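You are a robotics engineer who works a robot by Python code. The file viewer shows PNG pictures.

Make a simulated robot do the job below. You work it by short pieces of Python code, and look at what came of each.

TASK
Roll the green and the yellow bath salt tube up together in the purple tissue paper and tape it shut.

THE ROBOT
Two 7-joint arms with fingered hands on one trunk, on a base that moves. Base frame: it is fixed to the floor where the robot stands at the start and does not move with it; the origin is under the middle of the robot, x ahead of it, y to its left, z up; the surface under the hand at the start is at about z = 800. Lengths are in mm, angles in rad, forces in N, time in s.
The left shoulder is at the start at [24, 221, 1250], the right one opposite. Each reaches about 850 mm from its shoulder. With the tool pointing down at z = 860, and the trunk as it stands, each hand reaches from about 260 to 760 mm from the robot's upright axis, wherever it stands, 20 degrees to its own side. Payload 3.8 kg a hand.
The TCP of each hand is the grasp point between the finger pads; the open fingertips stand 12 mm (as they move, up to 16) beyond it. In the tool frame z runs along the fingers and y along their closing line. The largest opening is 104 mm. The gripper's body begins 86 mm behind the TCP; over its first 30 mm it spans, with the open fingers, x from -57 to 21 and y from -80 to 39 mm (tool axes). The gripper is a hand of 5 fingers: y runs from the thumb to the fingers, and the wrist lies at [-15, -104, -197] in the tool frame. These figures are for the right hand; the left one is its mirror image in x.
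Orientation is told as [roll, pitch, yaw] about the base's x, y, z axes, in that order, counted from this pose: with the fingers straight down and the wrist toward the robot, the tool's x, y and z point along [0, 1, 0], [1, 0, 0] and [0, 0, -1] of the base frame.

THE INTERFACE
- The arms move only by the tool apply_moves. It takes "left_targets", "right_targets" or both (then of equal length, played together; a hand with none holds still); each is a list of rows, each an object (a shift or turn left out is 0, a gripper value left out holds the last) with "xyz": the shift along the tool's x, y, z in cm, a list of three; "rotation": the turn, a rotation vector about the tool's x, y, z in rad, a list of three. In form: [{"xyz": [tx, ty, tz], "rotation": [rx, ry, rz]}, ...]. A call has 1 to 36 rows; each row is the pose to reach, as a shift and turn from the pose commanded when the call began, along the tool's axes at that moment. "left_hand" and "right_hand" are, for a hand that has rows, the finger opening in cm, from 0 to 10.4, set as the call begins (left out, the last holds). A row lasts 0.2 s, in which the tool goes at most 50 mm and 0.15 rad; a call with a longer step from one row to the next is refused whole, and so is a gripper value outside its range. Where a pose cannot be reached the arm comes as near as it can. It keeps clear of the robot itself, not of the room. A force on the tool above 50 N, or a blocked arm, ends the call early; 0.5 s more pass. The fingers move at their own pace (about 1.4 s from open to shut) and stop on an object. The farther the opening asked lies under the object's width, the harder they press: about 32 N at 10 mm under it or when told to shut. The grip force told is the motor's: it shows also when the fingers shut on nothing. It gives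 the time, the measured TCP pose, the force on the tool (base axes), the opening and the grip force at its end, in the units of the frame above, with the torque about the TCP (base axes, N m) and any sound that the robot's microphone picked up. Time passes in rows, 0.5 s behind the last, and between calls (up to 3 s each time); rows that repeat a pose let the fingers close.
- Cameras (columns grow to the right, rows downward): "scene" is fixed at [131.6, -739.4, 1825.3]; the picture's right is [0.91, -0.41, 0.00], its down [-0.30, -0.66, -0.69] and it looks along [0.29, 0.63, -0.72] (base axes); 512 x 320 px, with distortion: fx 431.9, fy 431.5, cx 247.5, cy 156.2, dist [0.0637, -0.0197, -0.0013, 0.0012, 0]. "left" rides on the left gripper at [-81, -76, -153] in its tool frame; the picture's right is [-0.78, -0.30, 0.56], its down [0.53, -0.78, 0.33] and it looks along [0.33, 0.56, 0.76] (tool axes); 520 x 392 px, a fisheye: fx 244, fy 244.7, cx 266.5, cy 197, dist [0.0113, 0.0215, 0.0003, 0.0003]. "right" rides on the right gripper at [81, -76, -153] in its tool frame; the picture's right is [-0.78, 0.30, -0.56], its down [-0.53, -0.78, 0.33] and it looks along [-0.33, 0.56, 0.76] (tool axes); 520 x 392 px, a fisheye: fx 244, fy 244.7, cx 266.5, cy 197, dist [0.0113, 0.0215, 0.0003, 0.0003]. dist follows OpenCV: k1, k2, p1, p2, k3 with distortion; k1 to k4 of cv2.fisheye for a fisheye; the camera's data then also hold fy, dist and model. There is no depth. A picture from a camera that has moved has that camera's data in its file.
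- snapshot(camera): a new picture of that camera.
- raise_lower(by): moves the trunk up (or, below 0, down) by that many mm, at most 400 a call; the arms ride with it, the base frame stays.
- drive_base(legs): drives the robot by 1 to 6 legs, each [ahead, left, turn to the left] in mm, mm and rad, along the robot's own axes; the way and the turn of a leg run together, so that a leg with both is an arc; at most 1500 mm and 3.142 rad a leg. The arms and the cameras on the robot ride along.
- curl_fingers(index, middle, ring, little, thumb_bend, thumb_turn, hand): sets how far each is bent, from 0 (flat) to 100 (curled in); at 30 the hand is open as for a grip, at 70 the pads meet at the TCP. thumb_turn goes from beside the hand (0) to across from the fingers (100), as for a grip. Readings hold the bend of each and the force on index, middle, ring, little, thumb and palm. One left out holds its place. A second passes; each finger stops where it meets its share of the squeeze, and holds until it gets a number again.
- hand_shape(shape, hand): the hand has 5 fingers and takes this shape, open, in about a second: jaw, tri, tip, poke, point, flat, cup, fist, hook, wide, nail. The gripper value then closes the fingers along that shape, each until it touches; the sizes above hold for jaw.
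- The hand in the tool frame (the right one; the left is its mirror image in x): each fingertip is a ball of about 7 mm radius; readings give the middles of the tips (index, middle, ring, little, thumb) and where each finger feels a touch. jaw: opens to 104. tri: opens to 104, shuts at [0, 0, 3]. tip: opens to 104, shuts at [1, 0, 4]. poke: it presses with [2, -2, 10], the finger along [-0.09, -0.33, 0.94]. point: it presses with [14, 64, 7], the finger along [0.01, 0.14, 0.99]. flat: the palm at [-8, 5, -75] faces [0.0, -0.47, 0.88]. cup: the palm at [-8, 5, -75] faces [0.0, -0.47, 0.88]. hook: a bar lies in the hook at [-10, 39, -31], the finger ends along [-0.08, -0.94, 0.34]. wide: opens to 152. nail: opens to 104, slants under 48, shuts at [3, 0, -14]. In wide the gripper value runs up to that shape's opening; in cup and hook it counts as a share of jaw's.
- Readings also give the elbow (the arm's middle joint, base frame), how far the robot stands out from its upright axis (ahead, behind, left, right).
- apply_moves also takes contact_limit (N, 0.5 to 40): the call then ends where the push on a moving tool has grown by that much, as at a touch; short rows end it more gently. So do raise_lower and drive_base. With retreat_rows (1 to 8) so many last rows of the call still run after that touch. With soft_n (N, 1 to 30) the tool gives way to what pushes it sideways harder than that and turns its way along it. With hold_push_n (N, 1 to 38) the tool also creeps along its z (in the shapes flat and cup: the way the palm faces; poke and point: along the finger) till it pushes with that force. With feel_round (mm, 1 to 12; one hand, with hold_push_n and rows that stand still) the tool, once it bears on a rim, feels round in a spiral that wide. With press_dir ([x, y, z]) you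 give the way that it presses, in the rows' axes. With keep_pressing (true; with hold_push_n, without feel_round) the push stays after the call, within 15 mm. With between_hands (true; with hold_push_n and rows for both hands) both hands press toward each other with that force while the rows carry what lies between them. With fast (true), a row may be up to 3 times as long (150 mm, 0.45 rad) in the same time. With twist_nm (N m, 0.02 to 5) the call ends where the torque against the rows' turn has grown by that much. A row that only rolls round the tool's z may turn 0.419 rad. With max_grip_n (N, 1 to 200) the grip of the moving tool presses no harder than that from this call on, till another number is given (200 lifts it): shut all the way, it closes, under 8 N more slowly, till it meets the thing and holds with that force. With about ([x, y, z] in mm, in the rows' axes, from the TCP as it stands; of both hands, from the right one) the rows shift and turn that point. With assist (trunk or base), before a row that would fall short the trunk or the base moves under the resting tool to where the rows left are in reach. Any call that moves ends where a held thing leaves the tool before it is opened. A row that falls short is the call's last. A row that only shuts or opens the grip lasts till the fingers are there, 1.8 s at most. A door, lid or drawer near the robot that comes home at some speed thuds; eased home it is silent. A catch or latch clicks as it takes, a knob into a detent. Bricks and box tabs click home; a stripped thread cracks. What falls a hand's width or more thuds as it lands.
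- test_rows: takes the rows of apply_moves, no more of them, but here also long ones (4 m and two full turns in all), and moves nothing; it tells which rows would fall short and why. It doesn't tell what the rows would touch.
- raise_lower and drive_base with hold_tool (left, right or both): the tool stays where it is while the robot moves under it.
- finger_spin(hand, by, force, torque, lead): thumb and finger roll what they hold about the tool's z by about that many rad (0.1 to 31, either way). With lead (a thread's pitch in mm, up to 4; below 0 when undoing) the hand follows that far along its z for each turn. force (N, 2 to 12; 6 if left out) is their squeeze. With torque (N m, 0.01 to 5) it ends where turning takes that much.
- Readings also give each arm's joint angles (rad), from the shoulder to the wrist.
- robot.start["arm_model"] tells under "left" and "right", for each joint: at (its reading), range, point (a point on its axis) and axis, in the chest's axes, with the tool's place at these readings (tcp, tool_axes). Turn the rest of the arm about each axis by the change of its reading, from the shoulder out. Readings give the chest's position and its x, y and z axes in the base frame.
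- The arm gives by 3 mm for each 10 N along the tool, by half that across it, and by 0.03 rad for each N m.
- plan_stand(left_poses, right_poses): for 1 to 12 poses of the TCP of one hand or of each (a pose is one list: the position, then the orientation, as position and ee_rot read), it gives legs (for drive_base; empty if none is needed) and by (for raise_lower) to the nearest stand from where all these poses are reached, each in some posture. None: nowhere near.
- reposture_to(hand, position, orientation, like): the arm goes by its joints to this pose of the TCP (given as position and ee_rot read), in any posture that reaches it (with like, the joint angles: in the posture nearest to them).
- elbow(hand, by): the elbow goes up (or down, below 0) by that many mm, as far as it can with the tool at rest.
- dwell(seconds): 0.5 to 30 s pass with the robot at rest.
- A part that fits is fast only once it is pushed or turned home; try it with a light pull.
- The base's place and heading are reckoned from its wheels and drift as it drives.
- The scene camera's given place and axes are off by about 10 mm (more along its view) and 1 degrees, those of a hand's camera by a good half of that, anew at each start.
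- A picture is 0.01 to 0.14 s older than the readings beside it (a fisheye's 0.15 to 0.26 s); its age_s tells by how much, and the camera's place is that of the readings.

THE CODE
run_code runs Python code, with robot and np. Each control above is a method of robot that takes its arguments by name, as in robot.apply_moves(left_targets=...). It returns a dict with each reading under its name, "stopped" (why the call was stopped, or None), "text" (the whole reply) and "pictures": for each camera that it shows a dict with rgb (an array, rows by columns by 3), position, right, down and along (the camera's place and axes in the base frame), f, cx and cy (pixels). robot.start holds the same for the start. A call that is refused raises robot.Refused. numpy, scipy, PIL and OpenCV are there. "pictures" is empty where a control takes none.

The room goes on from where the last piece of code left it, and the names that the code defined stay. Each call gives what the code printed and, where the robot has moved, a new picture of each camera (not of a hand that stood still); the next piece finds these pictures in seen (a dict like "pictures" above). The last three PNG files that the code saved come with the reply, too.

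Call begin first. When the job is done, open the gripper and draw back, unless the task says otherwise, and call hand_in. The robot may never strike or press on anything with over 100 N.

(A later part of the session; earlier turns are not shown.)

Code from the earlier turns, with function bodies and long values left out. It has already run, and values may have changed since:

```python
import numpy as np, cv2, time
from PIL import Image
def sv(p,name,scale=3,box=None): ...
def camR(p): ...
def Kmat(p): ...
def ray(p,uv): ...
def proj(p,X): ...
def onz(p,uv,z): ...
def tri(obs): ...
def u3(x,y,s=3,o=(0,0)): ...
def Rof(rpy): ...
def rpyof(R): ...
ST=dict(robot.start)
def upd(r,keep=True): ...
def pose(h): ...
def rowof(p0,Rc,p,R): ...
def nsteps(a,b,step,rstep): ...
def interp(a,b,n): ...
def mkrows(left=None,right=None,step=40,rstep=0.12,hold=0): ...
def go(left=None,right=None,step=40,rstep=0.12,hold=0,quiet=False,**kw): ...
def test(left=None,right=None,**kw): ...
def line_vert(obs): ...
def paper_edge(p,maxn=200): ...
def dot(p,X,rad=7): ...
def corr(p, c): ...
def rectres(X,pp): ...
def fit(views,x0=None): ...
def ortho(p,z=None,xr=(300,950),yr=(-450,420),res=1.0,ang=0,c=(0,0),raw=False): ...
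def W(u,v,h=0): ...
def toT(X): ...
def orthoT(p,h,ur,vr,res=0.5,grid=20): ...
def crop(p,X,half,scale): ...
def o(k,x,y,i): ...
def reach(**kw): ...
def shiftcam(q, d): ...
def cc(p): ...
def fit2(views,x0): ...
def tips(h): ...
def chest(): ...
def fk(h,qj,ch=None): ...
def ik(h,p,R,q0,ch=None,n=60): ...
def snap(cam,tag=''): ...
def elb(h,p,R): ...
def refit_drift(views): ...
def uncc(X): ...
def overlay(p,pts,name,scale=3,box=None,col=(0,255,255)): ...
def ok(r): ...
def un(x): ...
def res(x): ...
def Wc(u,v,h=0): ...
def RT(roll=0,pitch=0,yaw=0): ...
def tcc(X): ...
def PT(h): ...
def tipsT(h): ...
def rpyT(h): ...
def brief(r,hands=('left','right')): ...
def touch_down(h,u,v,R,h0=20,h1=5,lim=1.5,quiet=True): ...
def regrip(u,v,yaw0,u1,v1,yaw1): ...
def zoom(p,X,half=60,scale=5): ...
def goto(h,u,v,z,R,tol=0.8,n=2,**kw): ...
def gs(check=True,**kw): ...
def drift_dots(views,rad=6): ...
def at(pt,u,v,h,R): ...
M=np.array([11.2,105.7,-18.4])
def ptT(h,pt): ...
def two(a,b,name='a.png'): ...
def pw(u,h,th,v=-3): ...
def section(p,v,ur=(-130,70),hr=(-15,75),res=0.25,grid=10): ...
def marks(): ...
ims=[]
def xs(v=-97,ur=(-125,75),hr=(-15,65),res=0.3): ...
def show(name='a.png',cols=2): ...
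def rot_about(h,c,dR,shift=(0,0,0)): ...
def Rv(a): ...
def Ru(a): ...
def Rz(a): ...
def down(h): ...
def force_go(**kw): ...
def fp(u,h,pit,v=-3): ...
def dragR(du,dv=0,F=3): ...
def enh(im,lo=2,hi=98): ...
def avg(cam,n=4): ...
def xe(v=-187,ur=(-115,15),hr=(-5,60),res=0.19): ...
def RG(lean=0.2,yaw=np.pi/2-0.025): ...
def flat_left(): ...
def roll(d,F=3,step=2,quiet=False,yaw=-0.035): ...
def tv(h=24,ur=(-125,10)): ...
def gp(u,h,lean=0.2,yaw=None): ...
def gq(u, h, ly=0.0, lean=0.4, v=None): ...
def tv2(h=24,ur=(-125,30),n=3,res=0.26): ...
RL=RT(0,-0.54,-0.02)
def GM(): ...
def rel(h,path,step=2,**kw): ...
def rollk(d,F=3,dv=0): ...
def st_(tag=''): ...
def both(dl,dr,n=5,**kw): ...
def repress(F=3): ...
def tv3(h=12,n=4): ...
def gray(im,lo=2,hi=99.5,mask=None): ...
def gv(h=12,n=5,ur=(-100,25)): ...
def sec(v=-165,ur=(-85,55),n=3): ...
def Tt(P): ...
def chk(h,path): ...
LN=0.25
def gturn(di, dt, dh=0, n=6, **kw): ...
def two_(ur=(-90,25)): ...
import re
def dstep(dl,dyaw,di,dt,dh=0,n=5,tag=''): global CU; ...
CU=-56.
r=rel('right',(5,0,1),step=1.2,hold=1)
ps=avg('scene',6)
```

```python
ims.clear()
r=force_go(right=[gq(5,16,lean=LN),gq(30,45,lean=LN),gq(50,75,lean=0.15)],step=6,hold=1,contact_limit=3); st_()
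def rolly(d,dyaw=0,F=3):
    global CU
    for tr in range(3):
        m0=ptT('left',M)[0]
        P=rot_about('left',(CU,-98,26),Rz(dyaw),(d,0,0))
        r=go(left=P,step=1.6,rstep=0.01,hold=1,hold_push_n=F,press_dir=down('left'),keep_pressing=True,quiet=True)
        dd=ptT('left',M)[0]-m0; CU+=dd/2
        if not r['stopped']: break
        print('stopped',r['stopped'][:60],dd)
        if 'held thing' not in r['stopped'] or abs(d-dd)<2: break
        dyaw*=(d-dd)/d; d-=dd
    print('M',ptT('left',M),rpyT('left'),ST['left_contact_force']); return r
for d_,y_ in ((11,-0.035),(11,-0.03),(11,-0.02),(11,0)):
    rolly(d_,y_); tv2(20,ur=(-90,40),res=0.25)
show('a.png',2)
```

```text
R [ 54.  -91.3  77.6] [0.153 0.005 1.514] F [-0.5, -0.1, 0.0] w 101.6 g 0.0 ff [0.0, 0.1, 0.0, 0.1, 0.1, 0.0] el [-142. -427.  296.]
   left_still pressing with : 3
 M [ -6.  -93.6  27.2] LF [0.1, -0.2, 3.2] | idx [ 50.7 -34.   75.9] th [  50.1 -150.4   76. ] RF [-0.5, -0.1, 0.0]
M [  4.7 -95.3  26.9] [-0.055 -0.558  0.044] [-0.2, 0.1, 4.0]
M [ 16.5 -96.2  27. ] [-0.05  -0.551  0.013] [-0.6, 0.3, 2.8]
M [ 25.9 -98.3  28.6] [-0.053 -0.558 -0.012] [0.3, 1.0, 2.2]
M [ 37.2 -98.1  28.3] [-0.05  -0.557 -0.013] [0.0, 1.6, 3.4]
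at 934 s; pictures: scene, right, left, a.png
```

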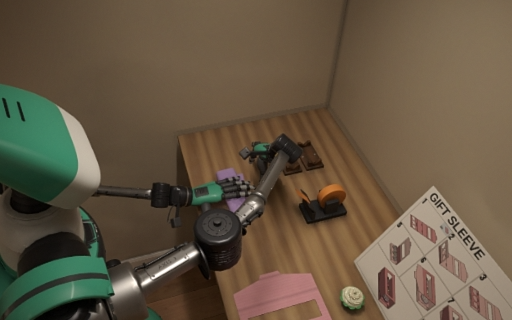

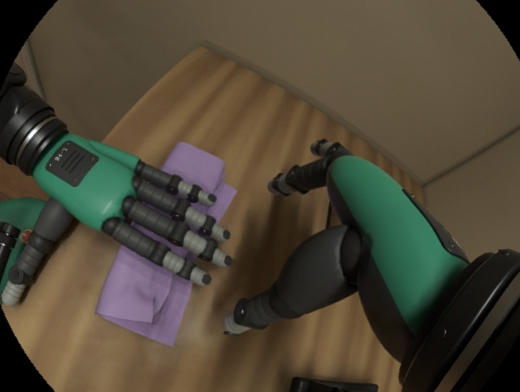

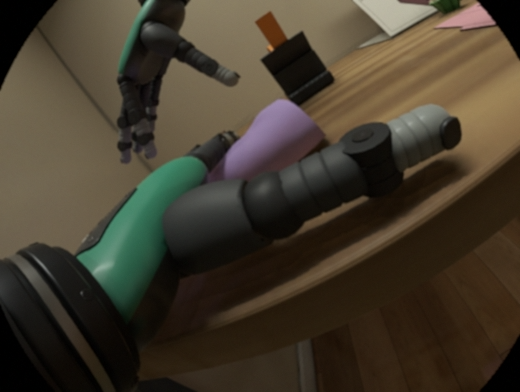

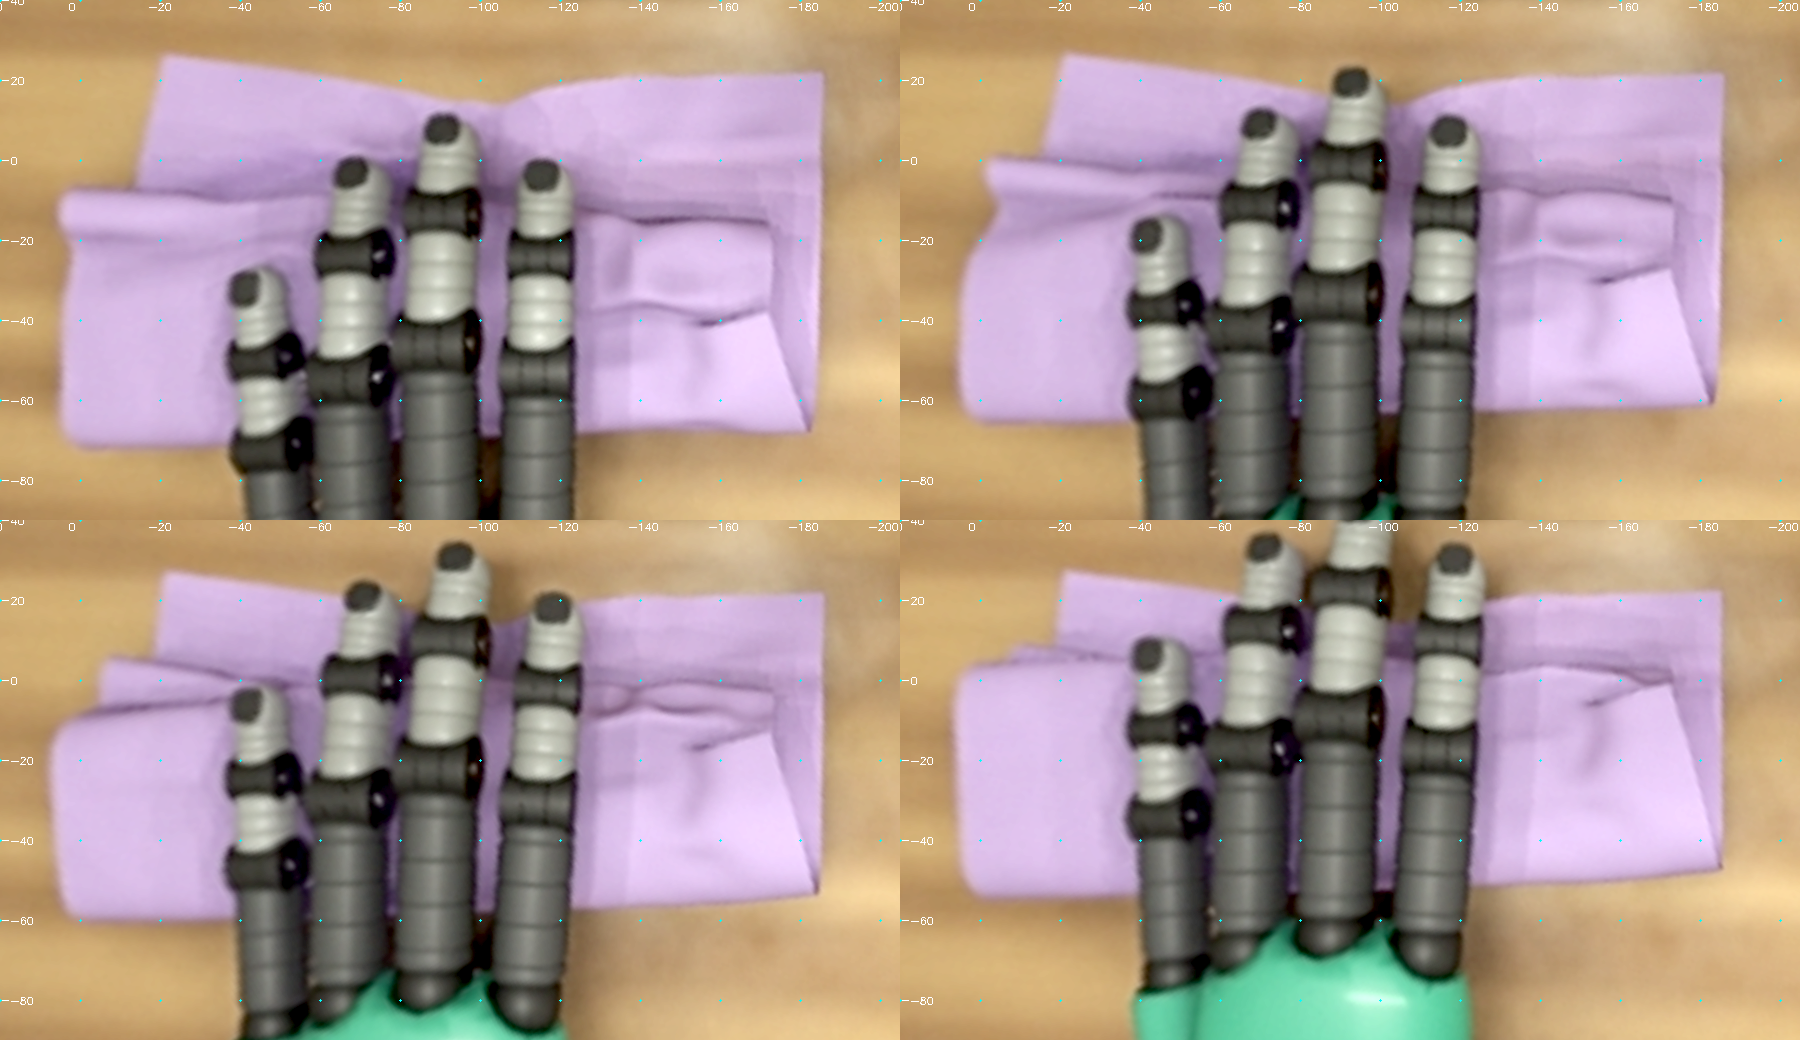

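```python
ims.clear()
RL2=Ru(-0.05)@RL
r=rel('left',(0,0,12),step=2,hold=1); print(r['stopped'])
r=gs(left=[at(M,10,-100,55,RL2),at(M,-70,-100,58,RL2)],step=12,hold=1)
pr=avg('right',5); im_=orthoT(pr,20,(-75,45),(-205,20),0.2); ims.append(enh(im_,1,99.5)); ims.append(gray(orthoT(pr,20,(-75,45),(-205,20),0.2,grid=0))); show('a.png',1)
```

```text
stopped in row 5 (left hand): the held thing left the tool; the commanded pose is now the measured one
L [-152.5 -113.8   -9.8] [-0.06  -0.537  0.012] F [-1.1, 0.0, -0.3] w 160.6 g 0.0 ff [0.0, 0.0, 0.1, 0.1, 0.0, 0.1] el [-632.   68.  105.]
at 938 s; pictures: scene, left, a.png
```

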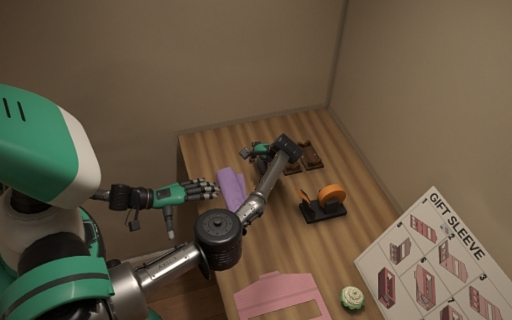

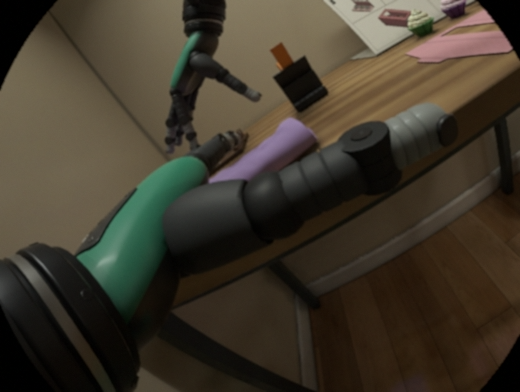

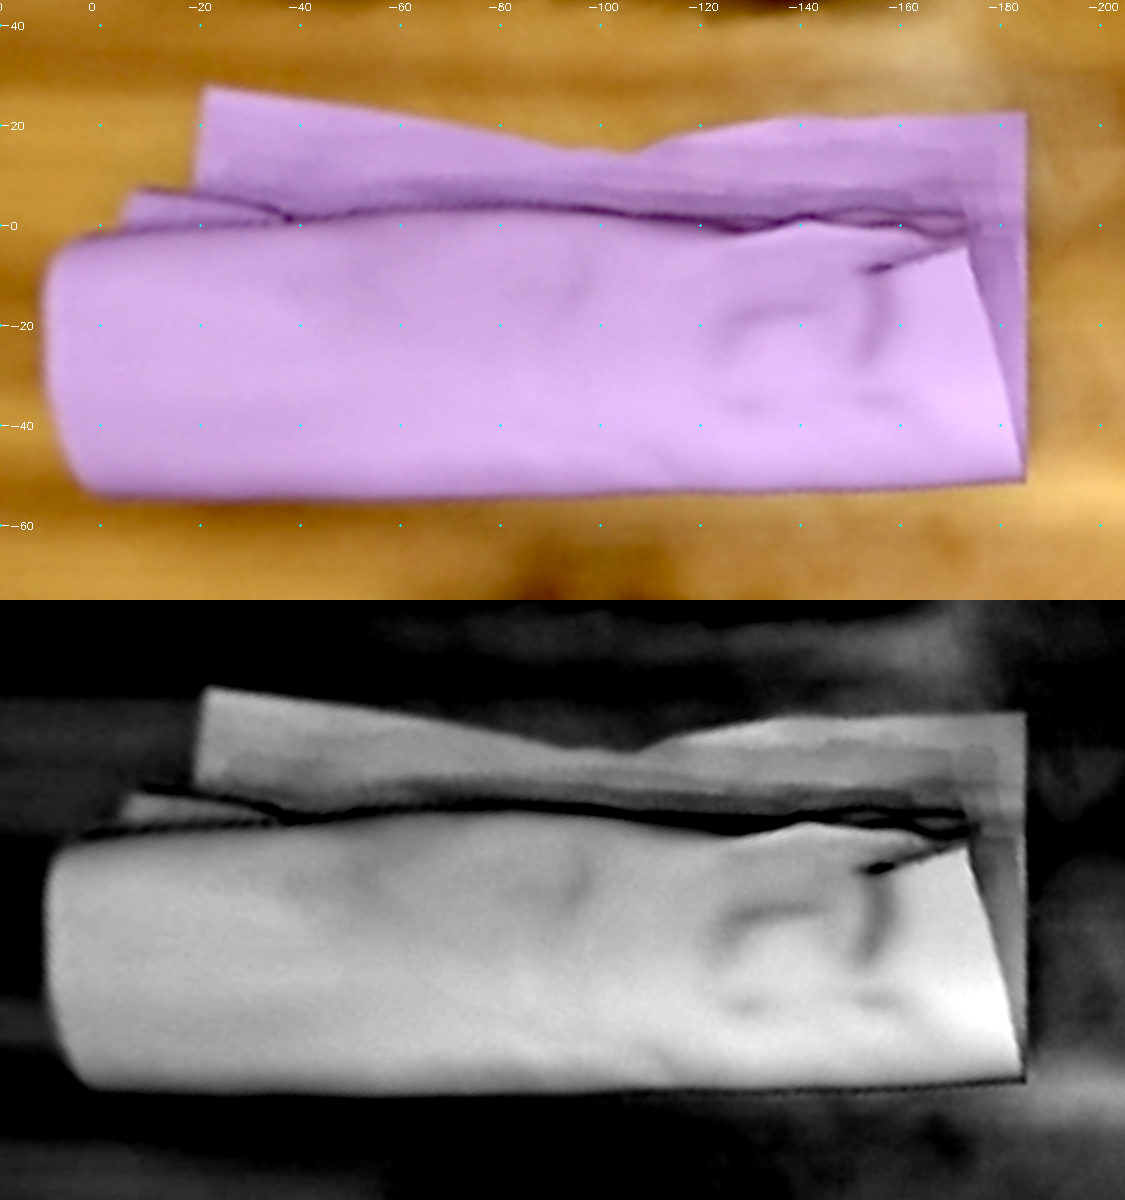

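```python
ims.clear()
def landL(u,v=-101):
    r=gs(left=[at(M,u,v,50,RL2)],step=12,hold=1,contact_limit=4)
    m_=ptT('left',M)
    r=rel('left',(u-m_[0],v-m_[1],24-m_[2]),step=1.5,contact_limit=2); print('land',r['stopped'] and r['stopped'][:60],ptT('left',M))
    repress(); print(ptT('left',M),ST['left_contact_force'],tipsT('left')[:,2])
landL(5); CU=-26.
for d_,y_ in ((22,0),(22,0),(22,0),(22,0)):
    r=rolly(d_,y_); tv2(20,ur=(-55,75),res=0.25)
    if r['stopped'] and 'held thing' not in r['stopped']: break
show('a.png',2)
```

```text
L [ -75.1 -115.6  -20.5] [-0.056 -0.542  0.008] F [-0.6, -0.4, -0.4] w 159.2 g 0.1 ff [0.1, 0.0, 0.0, 0.0, 0.1, 0.1] el [-557.   63.   70.]
land stopped in row 16 (left hand): the force on the tool changed [   5.3 -100.1   30.9]
[   4.3 -100.9   29.4] [-0.1, -0.8, 1.8] [31.7 30.2 30.6 31.8 17.6]
M [  25.7 -100.1   28.5] [-0.056 -0.544  0.01 ] [0.1, 0.9, 3.1]
M [  48.2 -100.8   27.3] [-0.054 -0.542  0.006] [0.1, 0.7, 2.4]
M [  68.9 -100.7   26.6] [-0.055 -0.544  0.008] [0.2, -0.3, 1.6]
M [  92.9 -101.4   25.9] [-0.052 -0.541  0.005] [0.9, 0.2, 3.6]
at 963 s; pictures: scene, left, a.png
```

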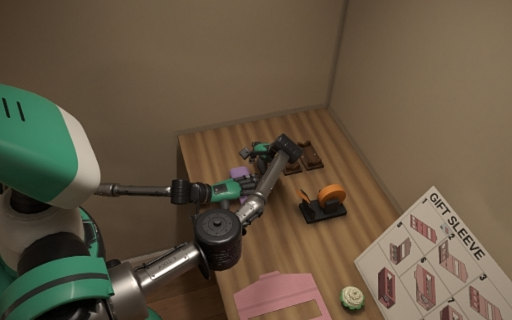

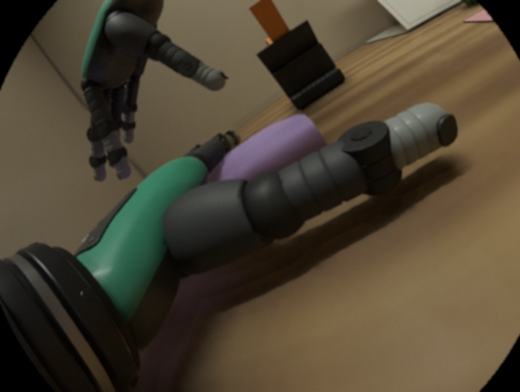

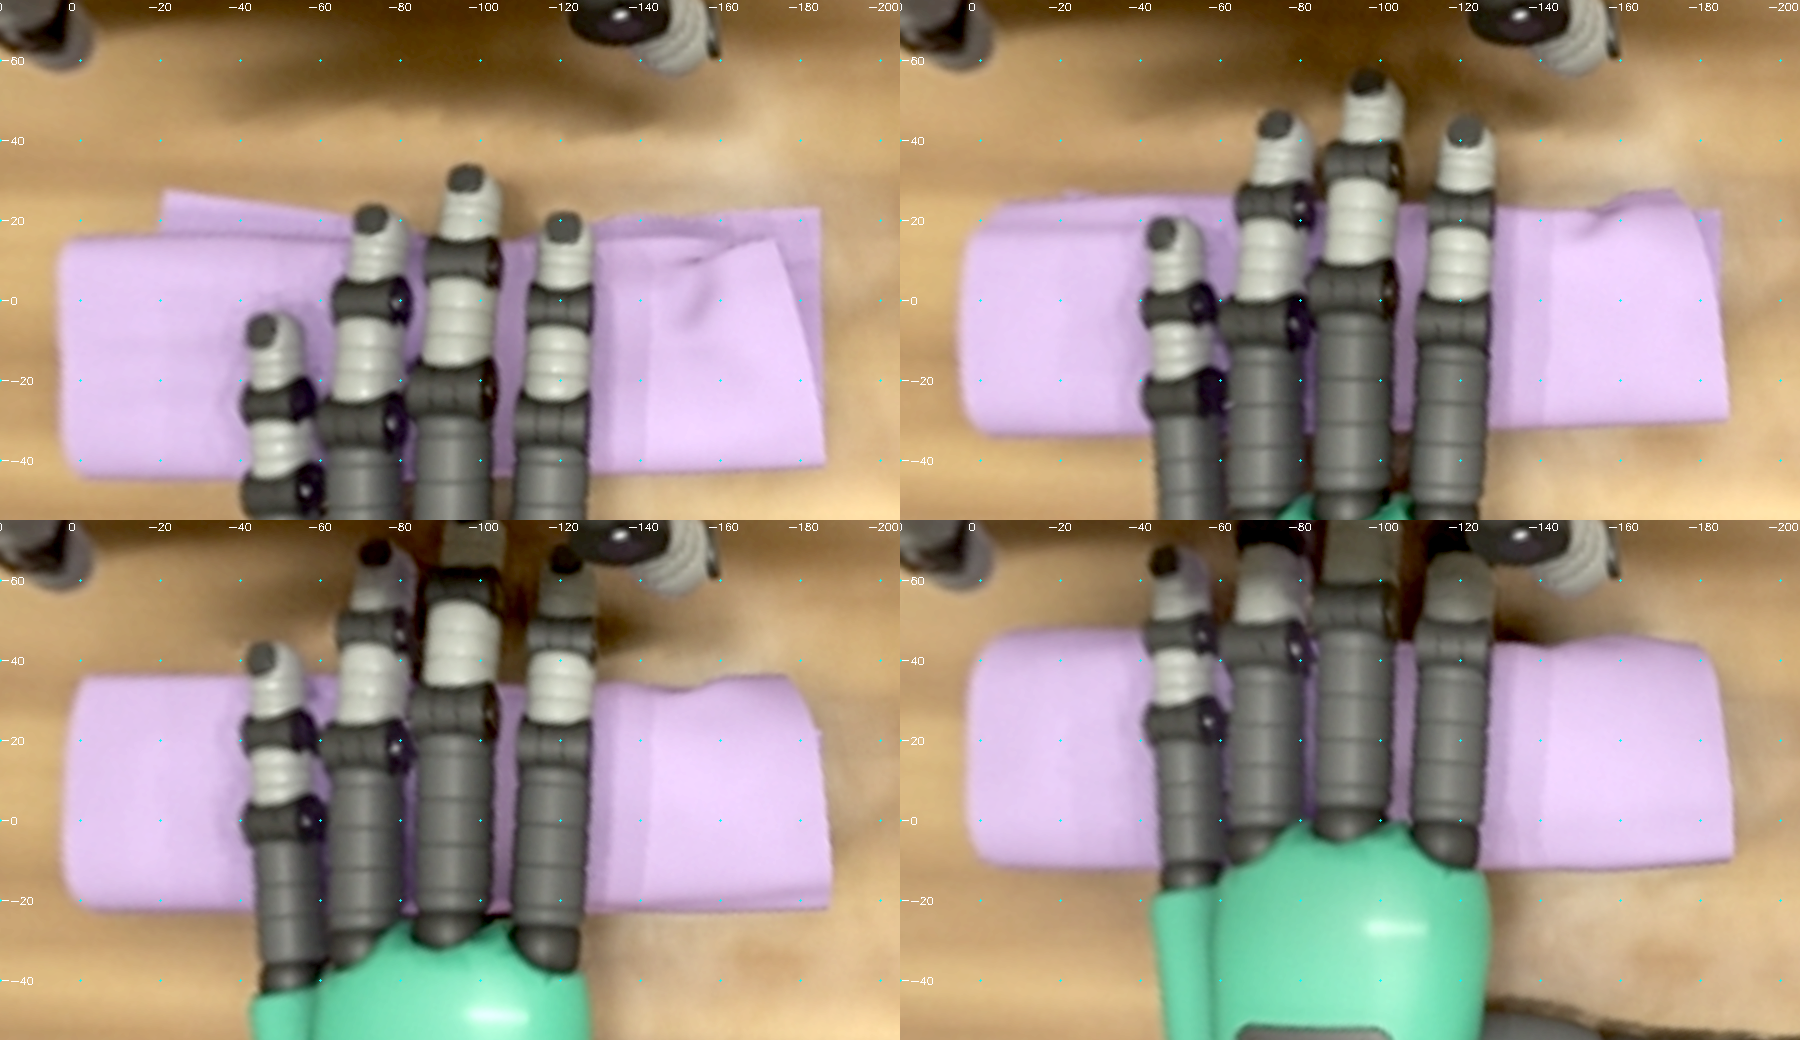

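```python
ims.clear()
m_=ptT('left',M)
r=force_go(left=[at(M,m_[0],-101,42,RL2)],step=2,hold=1)
r=gs(left=[at(M,70,-101,58,RL2),at(M,-70,-101,62,RL2)],step=15,hold=1)
tv2(20,ur=(-40,75),res=0.25)
for ln in (0.15,0.05,-0.05):
    print(ln,reach(right=[gq(62,60,lean=ln),gq(62,12,lean=ln),gq(-40,12,lean=ln)]))
show('a.png',1)
```

```text
L [  11.5 -113.6  -27.1] [-0.057 -0.541  0.01 ] F [-0.4, 0.2, -0.2] w 159.1 g 0.0 ff [0.0, 0.0, 0.1, 0.0, 0.1, 0.0] el [-480.   46.   53.]
L [-151.  -114.4   -7.1] [-0.057 -0.541  0.01 ] F [0.5, 1.0, -0.5] w 160.2 g 0.0 ff [0.0, 0.0, 0.0, 0.1, 0.0, 0.0] el [-634.   62.  101.]
0.15 ok
0.05 ok
-0.05 ok
at 969 s; pictures: scene, left, a.png
```

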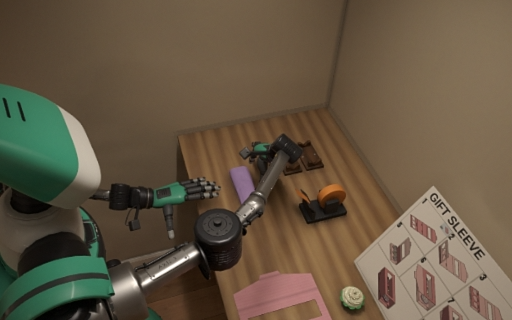

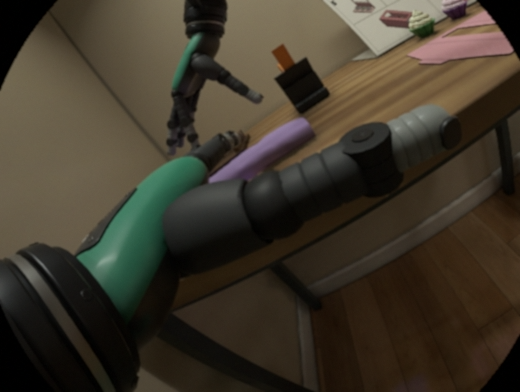

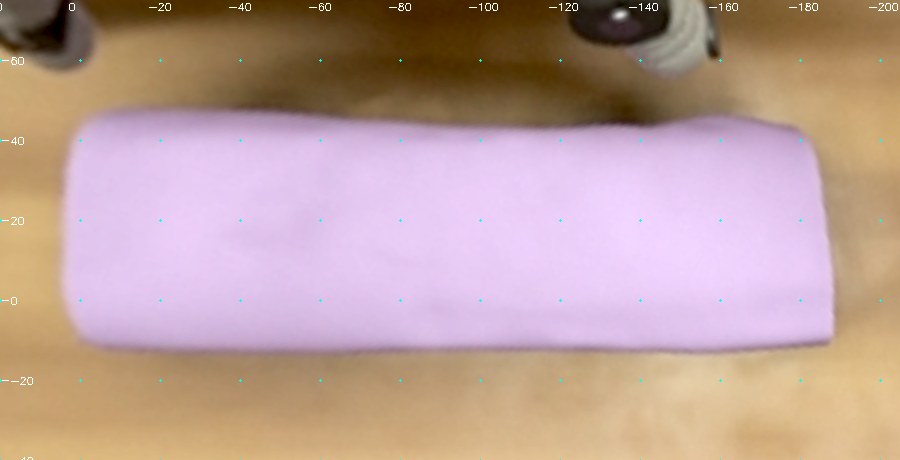

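```python
ims.clear()
r=gs(right=[gq(62,60,lean=0.15),gq(62,13,lean=0.15)],step=10,hold=1,contact_limit=3); st_()
for ut in (40,15,-10,-34):
    r=force_go(right=[gq(ut,13,lean=0.15)],step=3,hold=1,contact_limit=4); g_=GM(); print(g_)
    tv2(20,ur=(-110,50),res=0.3)
    if abs(g_[0]-ut)>5: break
show('a.png',2)
```

```text
R [ 63.5 -91.5  12.5] [0.153 0.008 1.522] F [0.4, -0.6, -0.4] w 101.6 g 0.0 ff [0.1, 0.1, 0.0, 0.1, 0.1, 0.1] el [-168. -370.  265.]
 M [ -69.7 -101.2   62.5] LF [-0.1, 1.0, 0.0] | idx [ 59.8 -34.3  10.7] th [  60.1 -150.6   11.1] RF [0.4, -0.6, -0.4]
R [ 44.7 -90.8  16. ] [0.151 0.    1.521] F [-0.4, 0.3, 0.3] w 101.6 g 0.2 ff [0.0, 0.0, 0.1, 0.1, 0.0, 0.1] el [-141. -426.  271.]
[ 41.  -91.7  14.4]
R [ 19.  -90.   14.1] [0.15  0.001 1.515] F [1.0, 0.2, 0.3] w 101.6 g 0.2 ff [0.0, 0.0, 0.0, 0.0, 0.0, 0.0] el [-136. -455.  277.]
[ 15.4 -90.9  12.4]
R [ -7.2 -91.3  14.7] [0.145 0.007 1.519] F [0.8, 0.2, 0.2] w 101.6 g 0.1 ff [0.0, 0.0, 0.0, 0.1, 0.0, 0.0] el [-130. -473.  284.]
[-10.8 -92.2  13. ]
R [-28.2 -91.8  14. ] [0.154 0.003 1.518] F [0.4, 0.1, -0.4] w 101.6 g 0.1 ff [0.0, 0.0, 0.0, 0.0, 0.0, 0.0] el [-130. -485.  289.]
[-31.8 -92.7  12.4]
at 982 s; pictures: scene, right, a.png
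```

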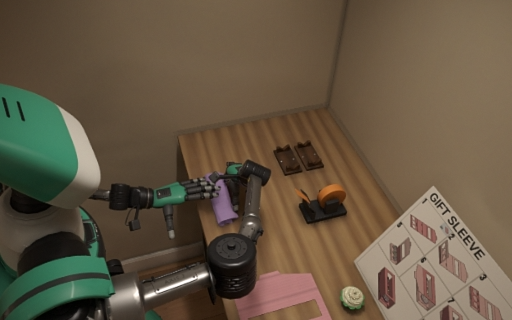

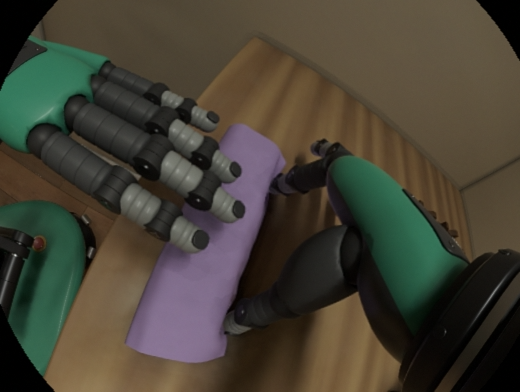

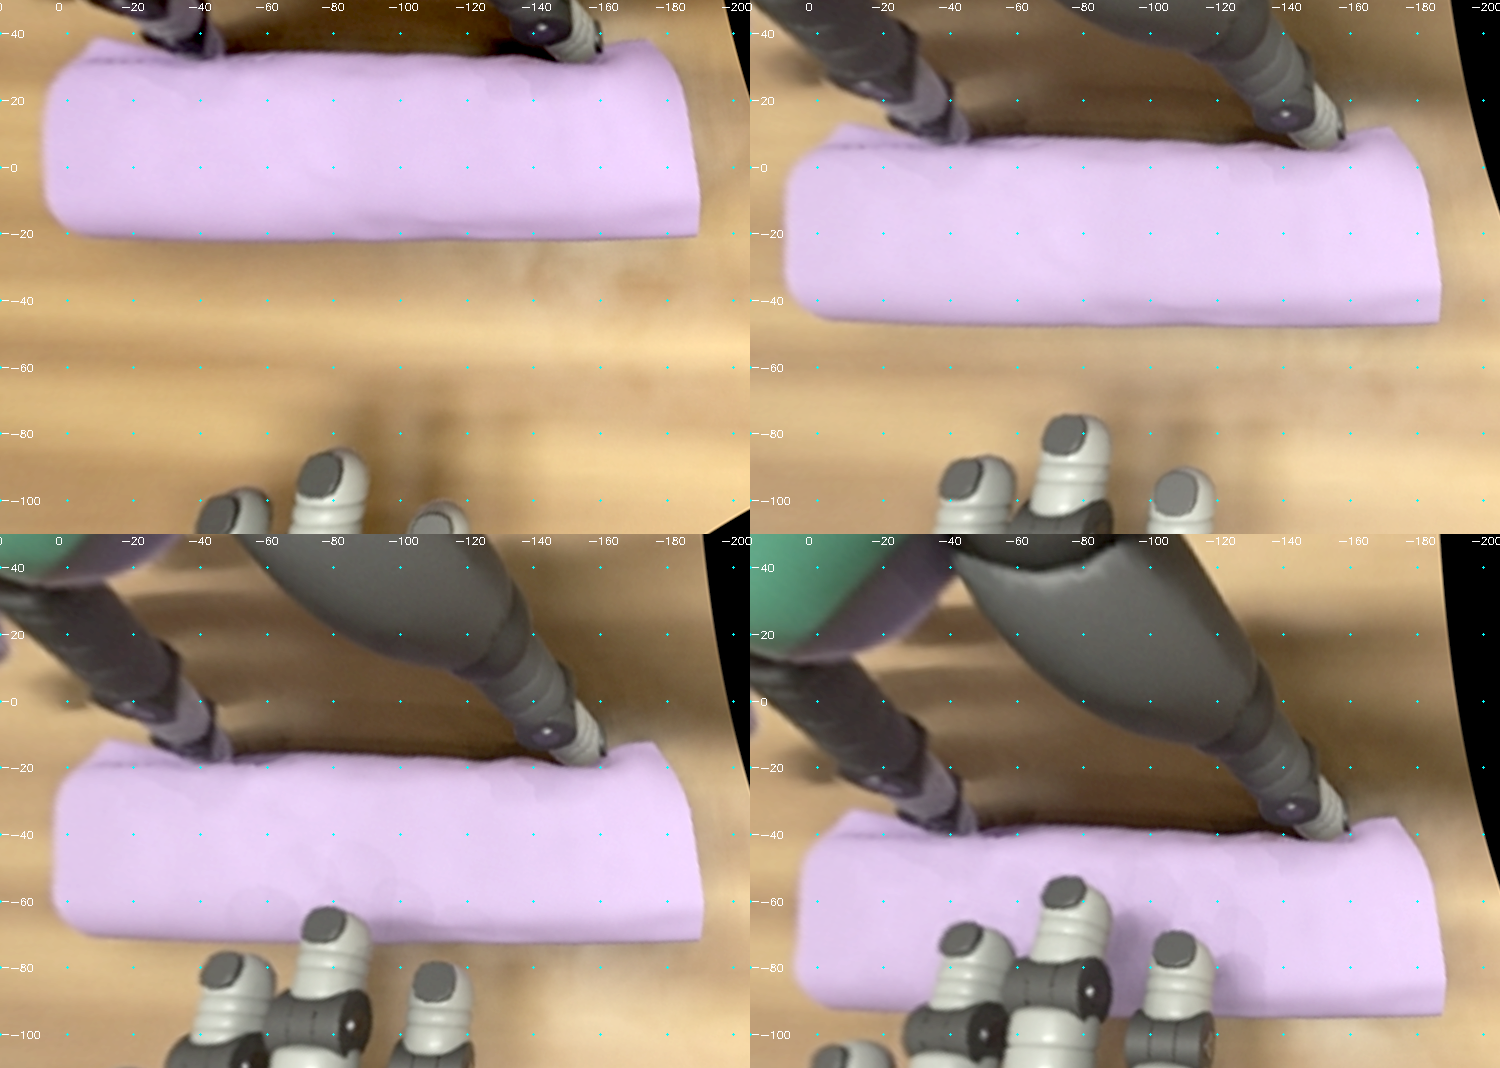

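```python
ims.clear()
r=force_go(right=[gq(-18,16,lean=0.15),gq(5,60,lean=0.15),gq(25,115,lean=0.15)],step=10,hold=1,contact_limit=4)
if abs(GM()[2]-115)<6:
    r=upd(robot.hand_shape(shape='tip',hand='right'))
    r=gs(right=[(Wc(40,-235,120),RT(0.0,-0.3,1.4))],step=25,rstep=0.08,right_hand=0.5)
    r=gs(right=[(Wc(45,-230,90),RT(0,-0.9,1.4)),(Wc(50,-210,42),RT(0,-0.95,1.4))],step=20,rstep=0.08,hold=1,contact_limit=4)
    sec(-175,(-120,20),n=5)
    landL(-40); sec(-175,(-120,20),n=5)
    show('a.png',2)
```

```text
R [ 28.8 -90.7 116.9] [0.15  0.007 1.521] F [0.4, -0.2, 0.0] w 101.6 g 0.1 ff [0.1, 0.0, 0.0, 0.1, 0.0, 0.0] el [-134. -457.  328.]
R [  39.9 -232.7  120.3] [-0.001 -0.302  1.4  ] F [-0.5, -0.8, 0.9] w 8.6 g 3.4 ff [0.1, 0.1, 0.1, 0.0, 0.0, 0.0] el [-163. -664.  310.]
R [  50.3 -211.6   42.1] [ 0.001 -0.954  1.403] F [0.1, -0.3, 0.1] w 4.9 g 0.1 ff [0.0, 0.0, 0.0, 0.0, 0.1, 0.1] el [-222. -635.  133.]
L [-119.7 -113.4  -21.4] [-0.057 -0.541  0.01 ] F [0.3, -0.8, -0.1] w 160.8 g 0.1 ff [0.1, 0.0, 0.0, 0.0, 0.0, 0.0] el [-608.   59.   83.]
land stopped in row 15 (left hand): the force on the tool changed [ -40.8 -101.1   31. ]
[ -40.2 -100.    30.7] [0.0, 0.3, 1.1] [32.9 31.5 31.5 32.9 19. ]
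at 1002 s; pictures: scene, right, left, a.png
```

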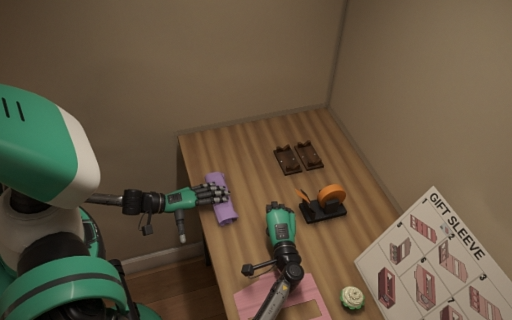

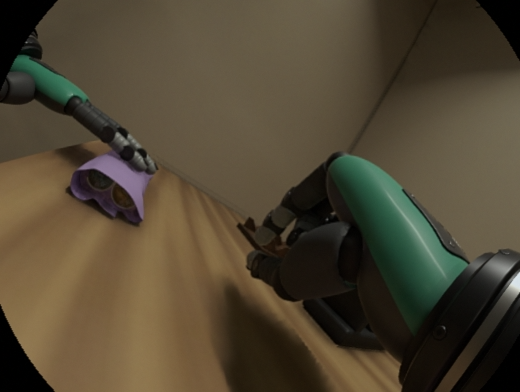

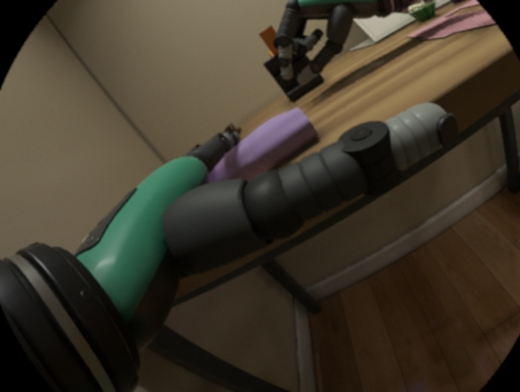

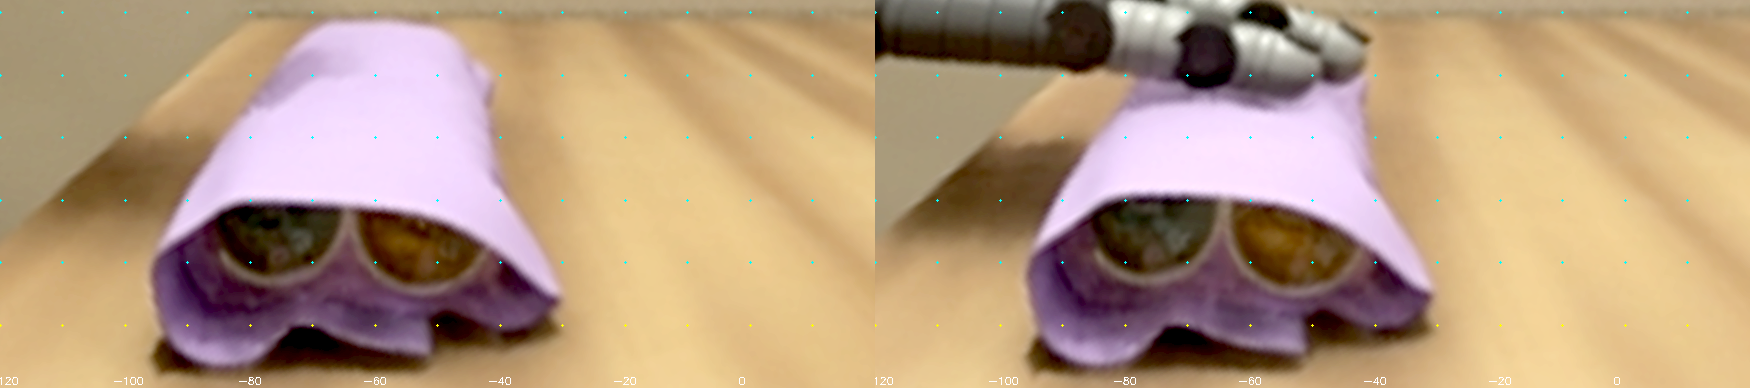

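```python
ims.clear(); CU=-65.
for k_ in range(4):
    r=rolly(18); sec(-175,(-115,25),n=3)
    if r['stopped'] and 'held thing' not in r['stopped']: break
show('a.png',2)
```

```text
M [ -22.8 -101.4   28.6] [-0.058 -0.542  0.007] [0.2, 0.0, 2.1]
M [  -4.6 -100.3   27.8] [-0.055 -0.541  0.006] [-0.4, 0.2, 2.9]
M [  13.3 -100.3   27.1] [-0.055 -0.541  0.006] [0.0, 0.3, 2.1]
M [  30.9 -100.1   27.1] [-0.055 -0.54   0.006] [0.4, -0.2, 2.7]
at 1017 s; pictures: scene, left, a.png
```

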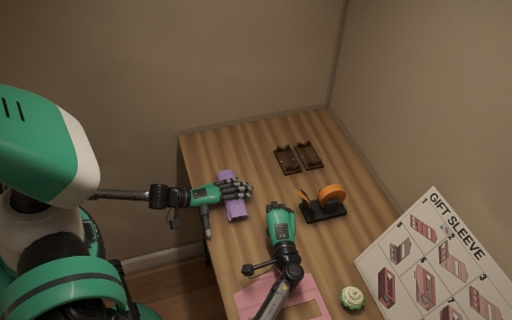

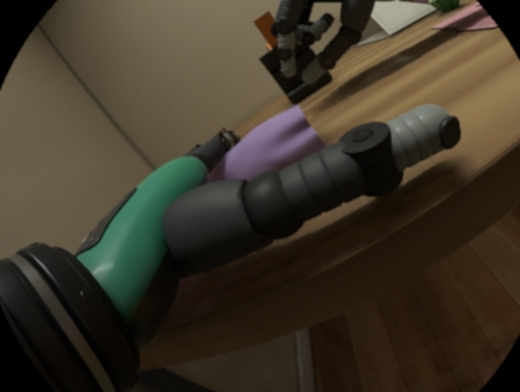

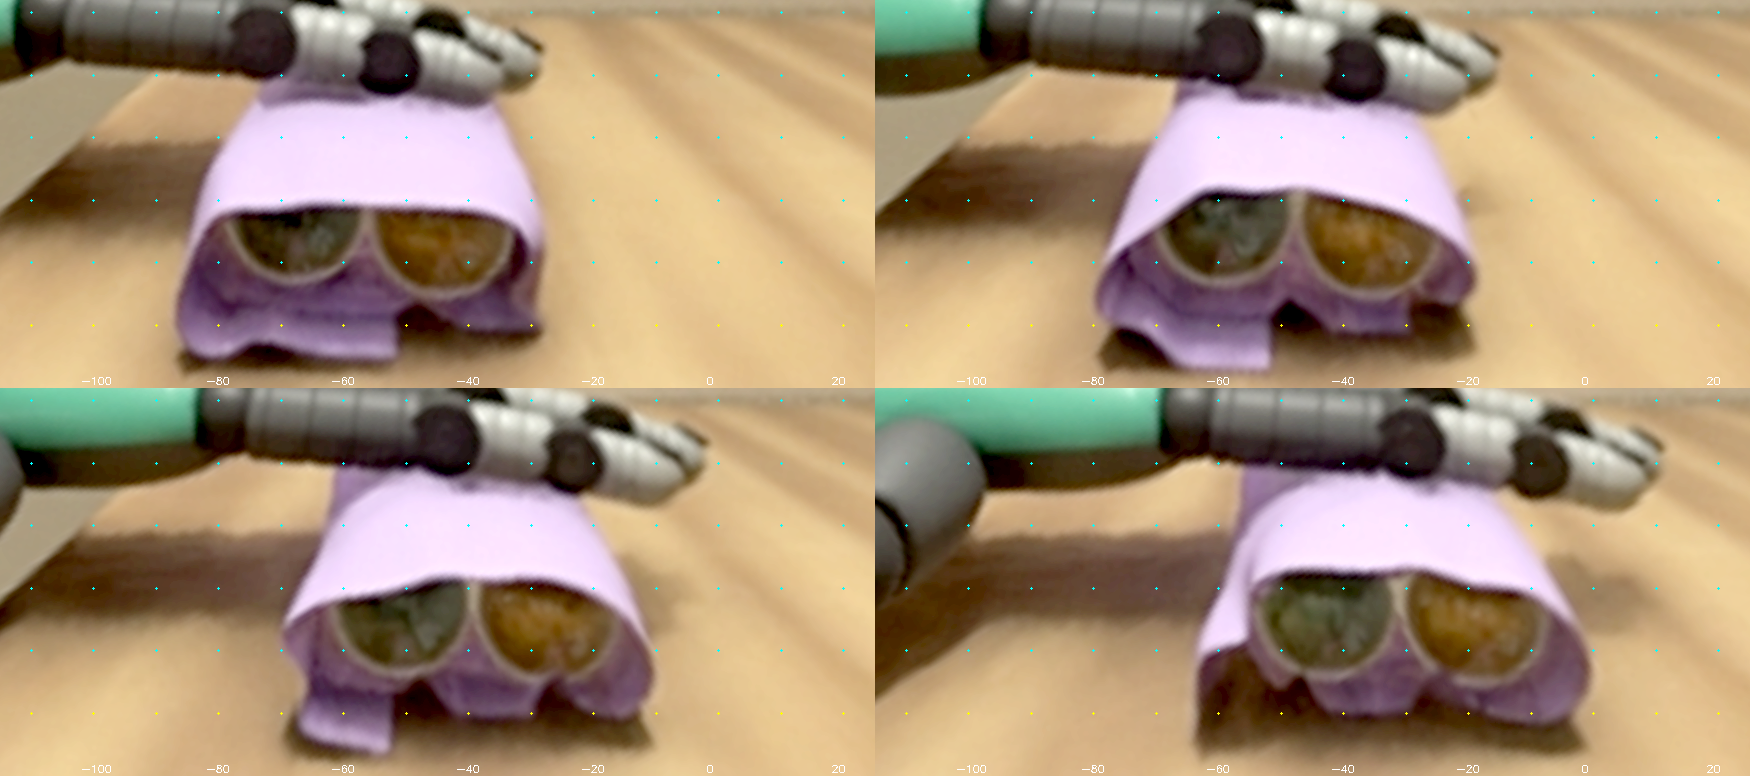

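```python
ims.clear()
for k_ in range(4):
    r=rolly(12); sec(-175,(-95,45),n=3)
    if r['stopped'] and 'held thing' not in r['stopped']: break
show('a.png',2)
```

```text
M [  42.6 -100.9   26.9] [-0.056 -0.541  0.006] [0.4, -0.8, 4.5]
M [  54.5 -101.2   26. ] [-0.054 -0.54   0.005] [-0.7, 0.1, 3.3]
M [  66.8 -100.2   27.3] [-0.054 -0.541  0.007] [-0.1, -0.1, 2.1]
M [  78.5 -100.2   26. ] [-0.053 -0.542  0.006] [0.1, 0.2, 2.8]
at 1026 s; pictures: scene, left, a.png
```

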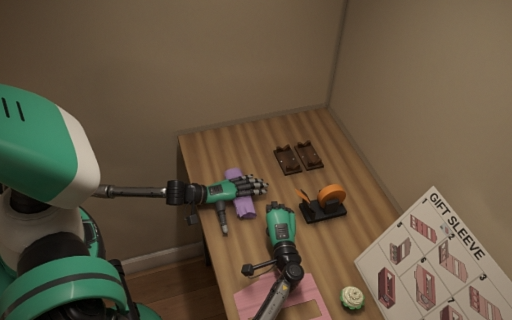

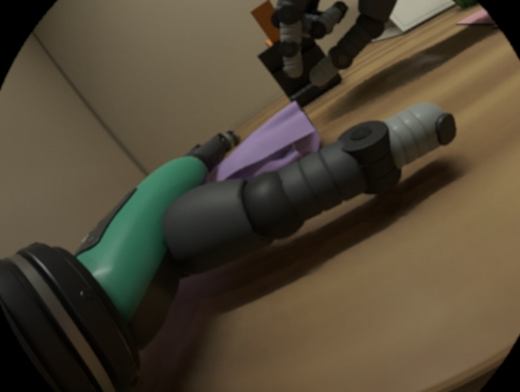

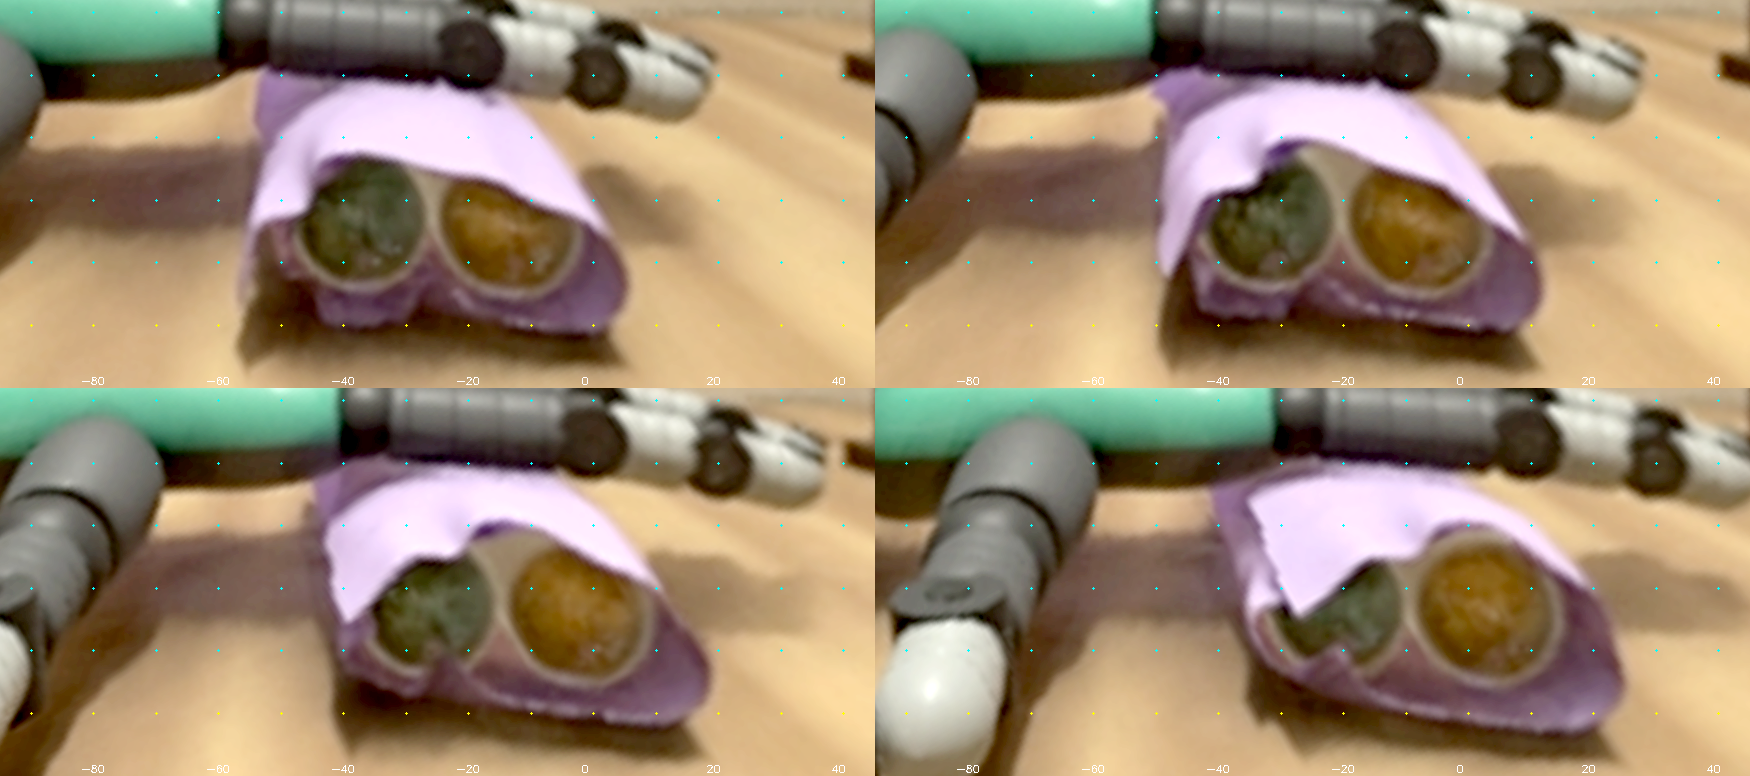

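```python
ims.clear()
r=gs(right=[(Wc(45,-215,95),RT(0,-0.6,1.45))],step=20,rstep=0.08)
r=upd(robot.hand_shape(shape='poke',hand='right')); r=upd(robot.dwell(seconds=1.5)); print(ST['right_fingertips'],tipsT('right'))
PKR=np.array(ST['right_fingertips'][0]); RP=RT(0,-0.55,1.5)
r=gs(right=[at(PKR,6,-150,75,RP)],step=20,rstep=0.08,hold=1,contact_limit=4); print(tipsT('right'))
tv2(26,ur=(-60,60),n=4,res=0.2); show('a.png',1)
```

```text
R [  45.8 -214.5   95.5] [ 0.    -0.602  1.45 ] F [0.6, 0.2, 0.3] w 4.9 g 0.0 ff [0.0, 0.0, 0.0, 0.1, 0.0, 0.0] el [-178. -661.  233.]
   left_still pressing with : 3
[[2.7, -0.2, 3.2], [-8.4, -3.4, -47.3], [-24.8, -6.9, -55.5], [-36.8, -9.3, -61.9], [5.8, -3.7, -40.2]] [[  43.2 -212.5   93.3]
 [  50.6 -244.9  133.1]
 [  66.  -254.2  137.9]
 [  77.3 -261.2  141.8]
 [  36.9 -239.5  127.1]]
R [   7.7 -152.4   77.1] [-0.003 -0.549  1.499] F [-0.1, -0.5, 0.2] w 0.0 g 0.2 ff [0.0, 0.1, 0.0, 0.1, 0.0, 0.0] el [-157. -625.  243.]
   left_still pressing with : 3
[[   5.1 -150.7   74.3]
 [  14.  -180.5  115.7]
 [  29.8 -188.9  121. ]
 [  41.3 -195.2  125.2]
 [   0.1 -176.   109.5]]
at 1034 s; pictures: scene, right, a.png
```

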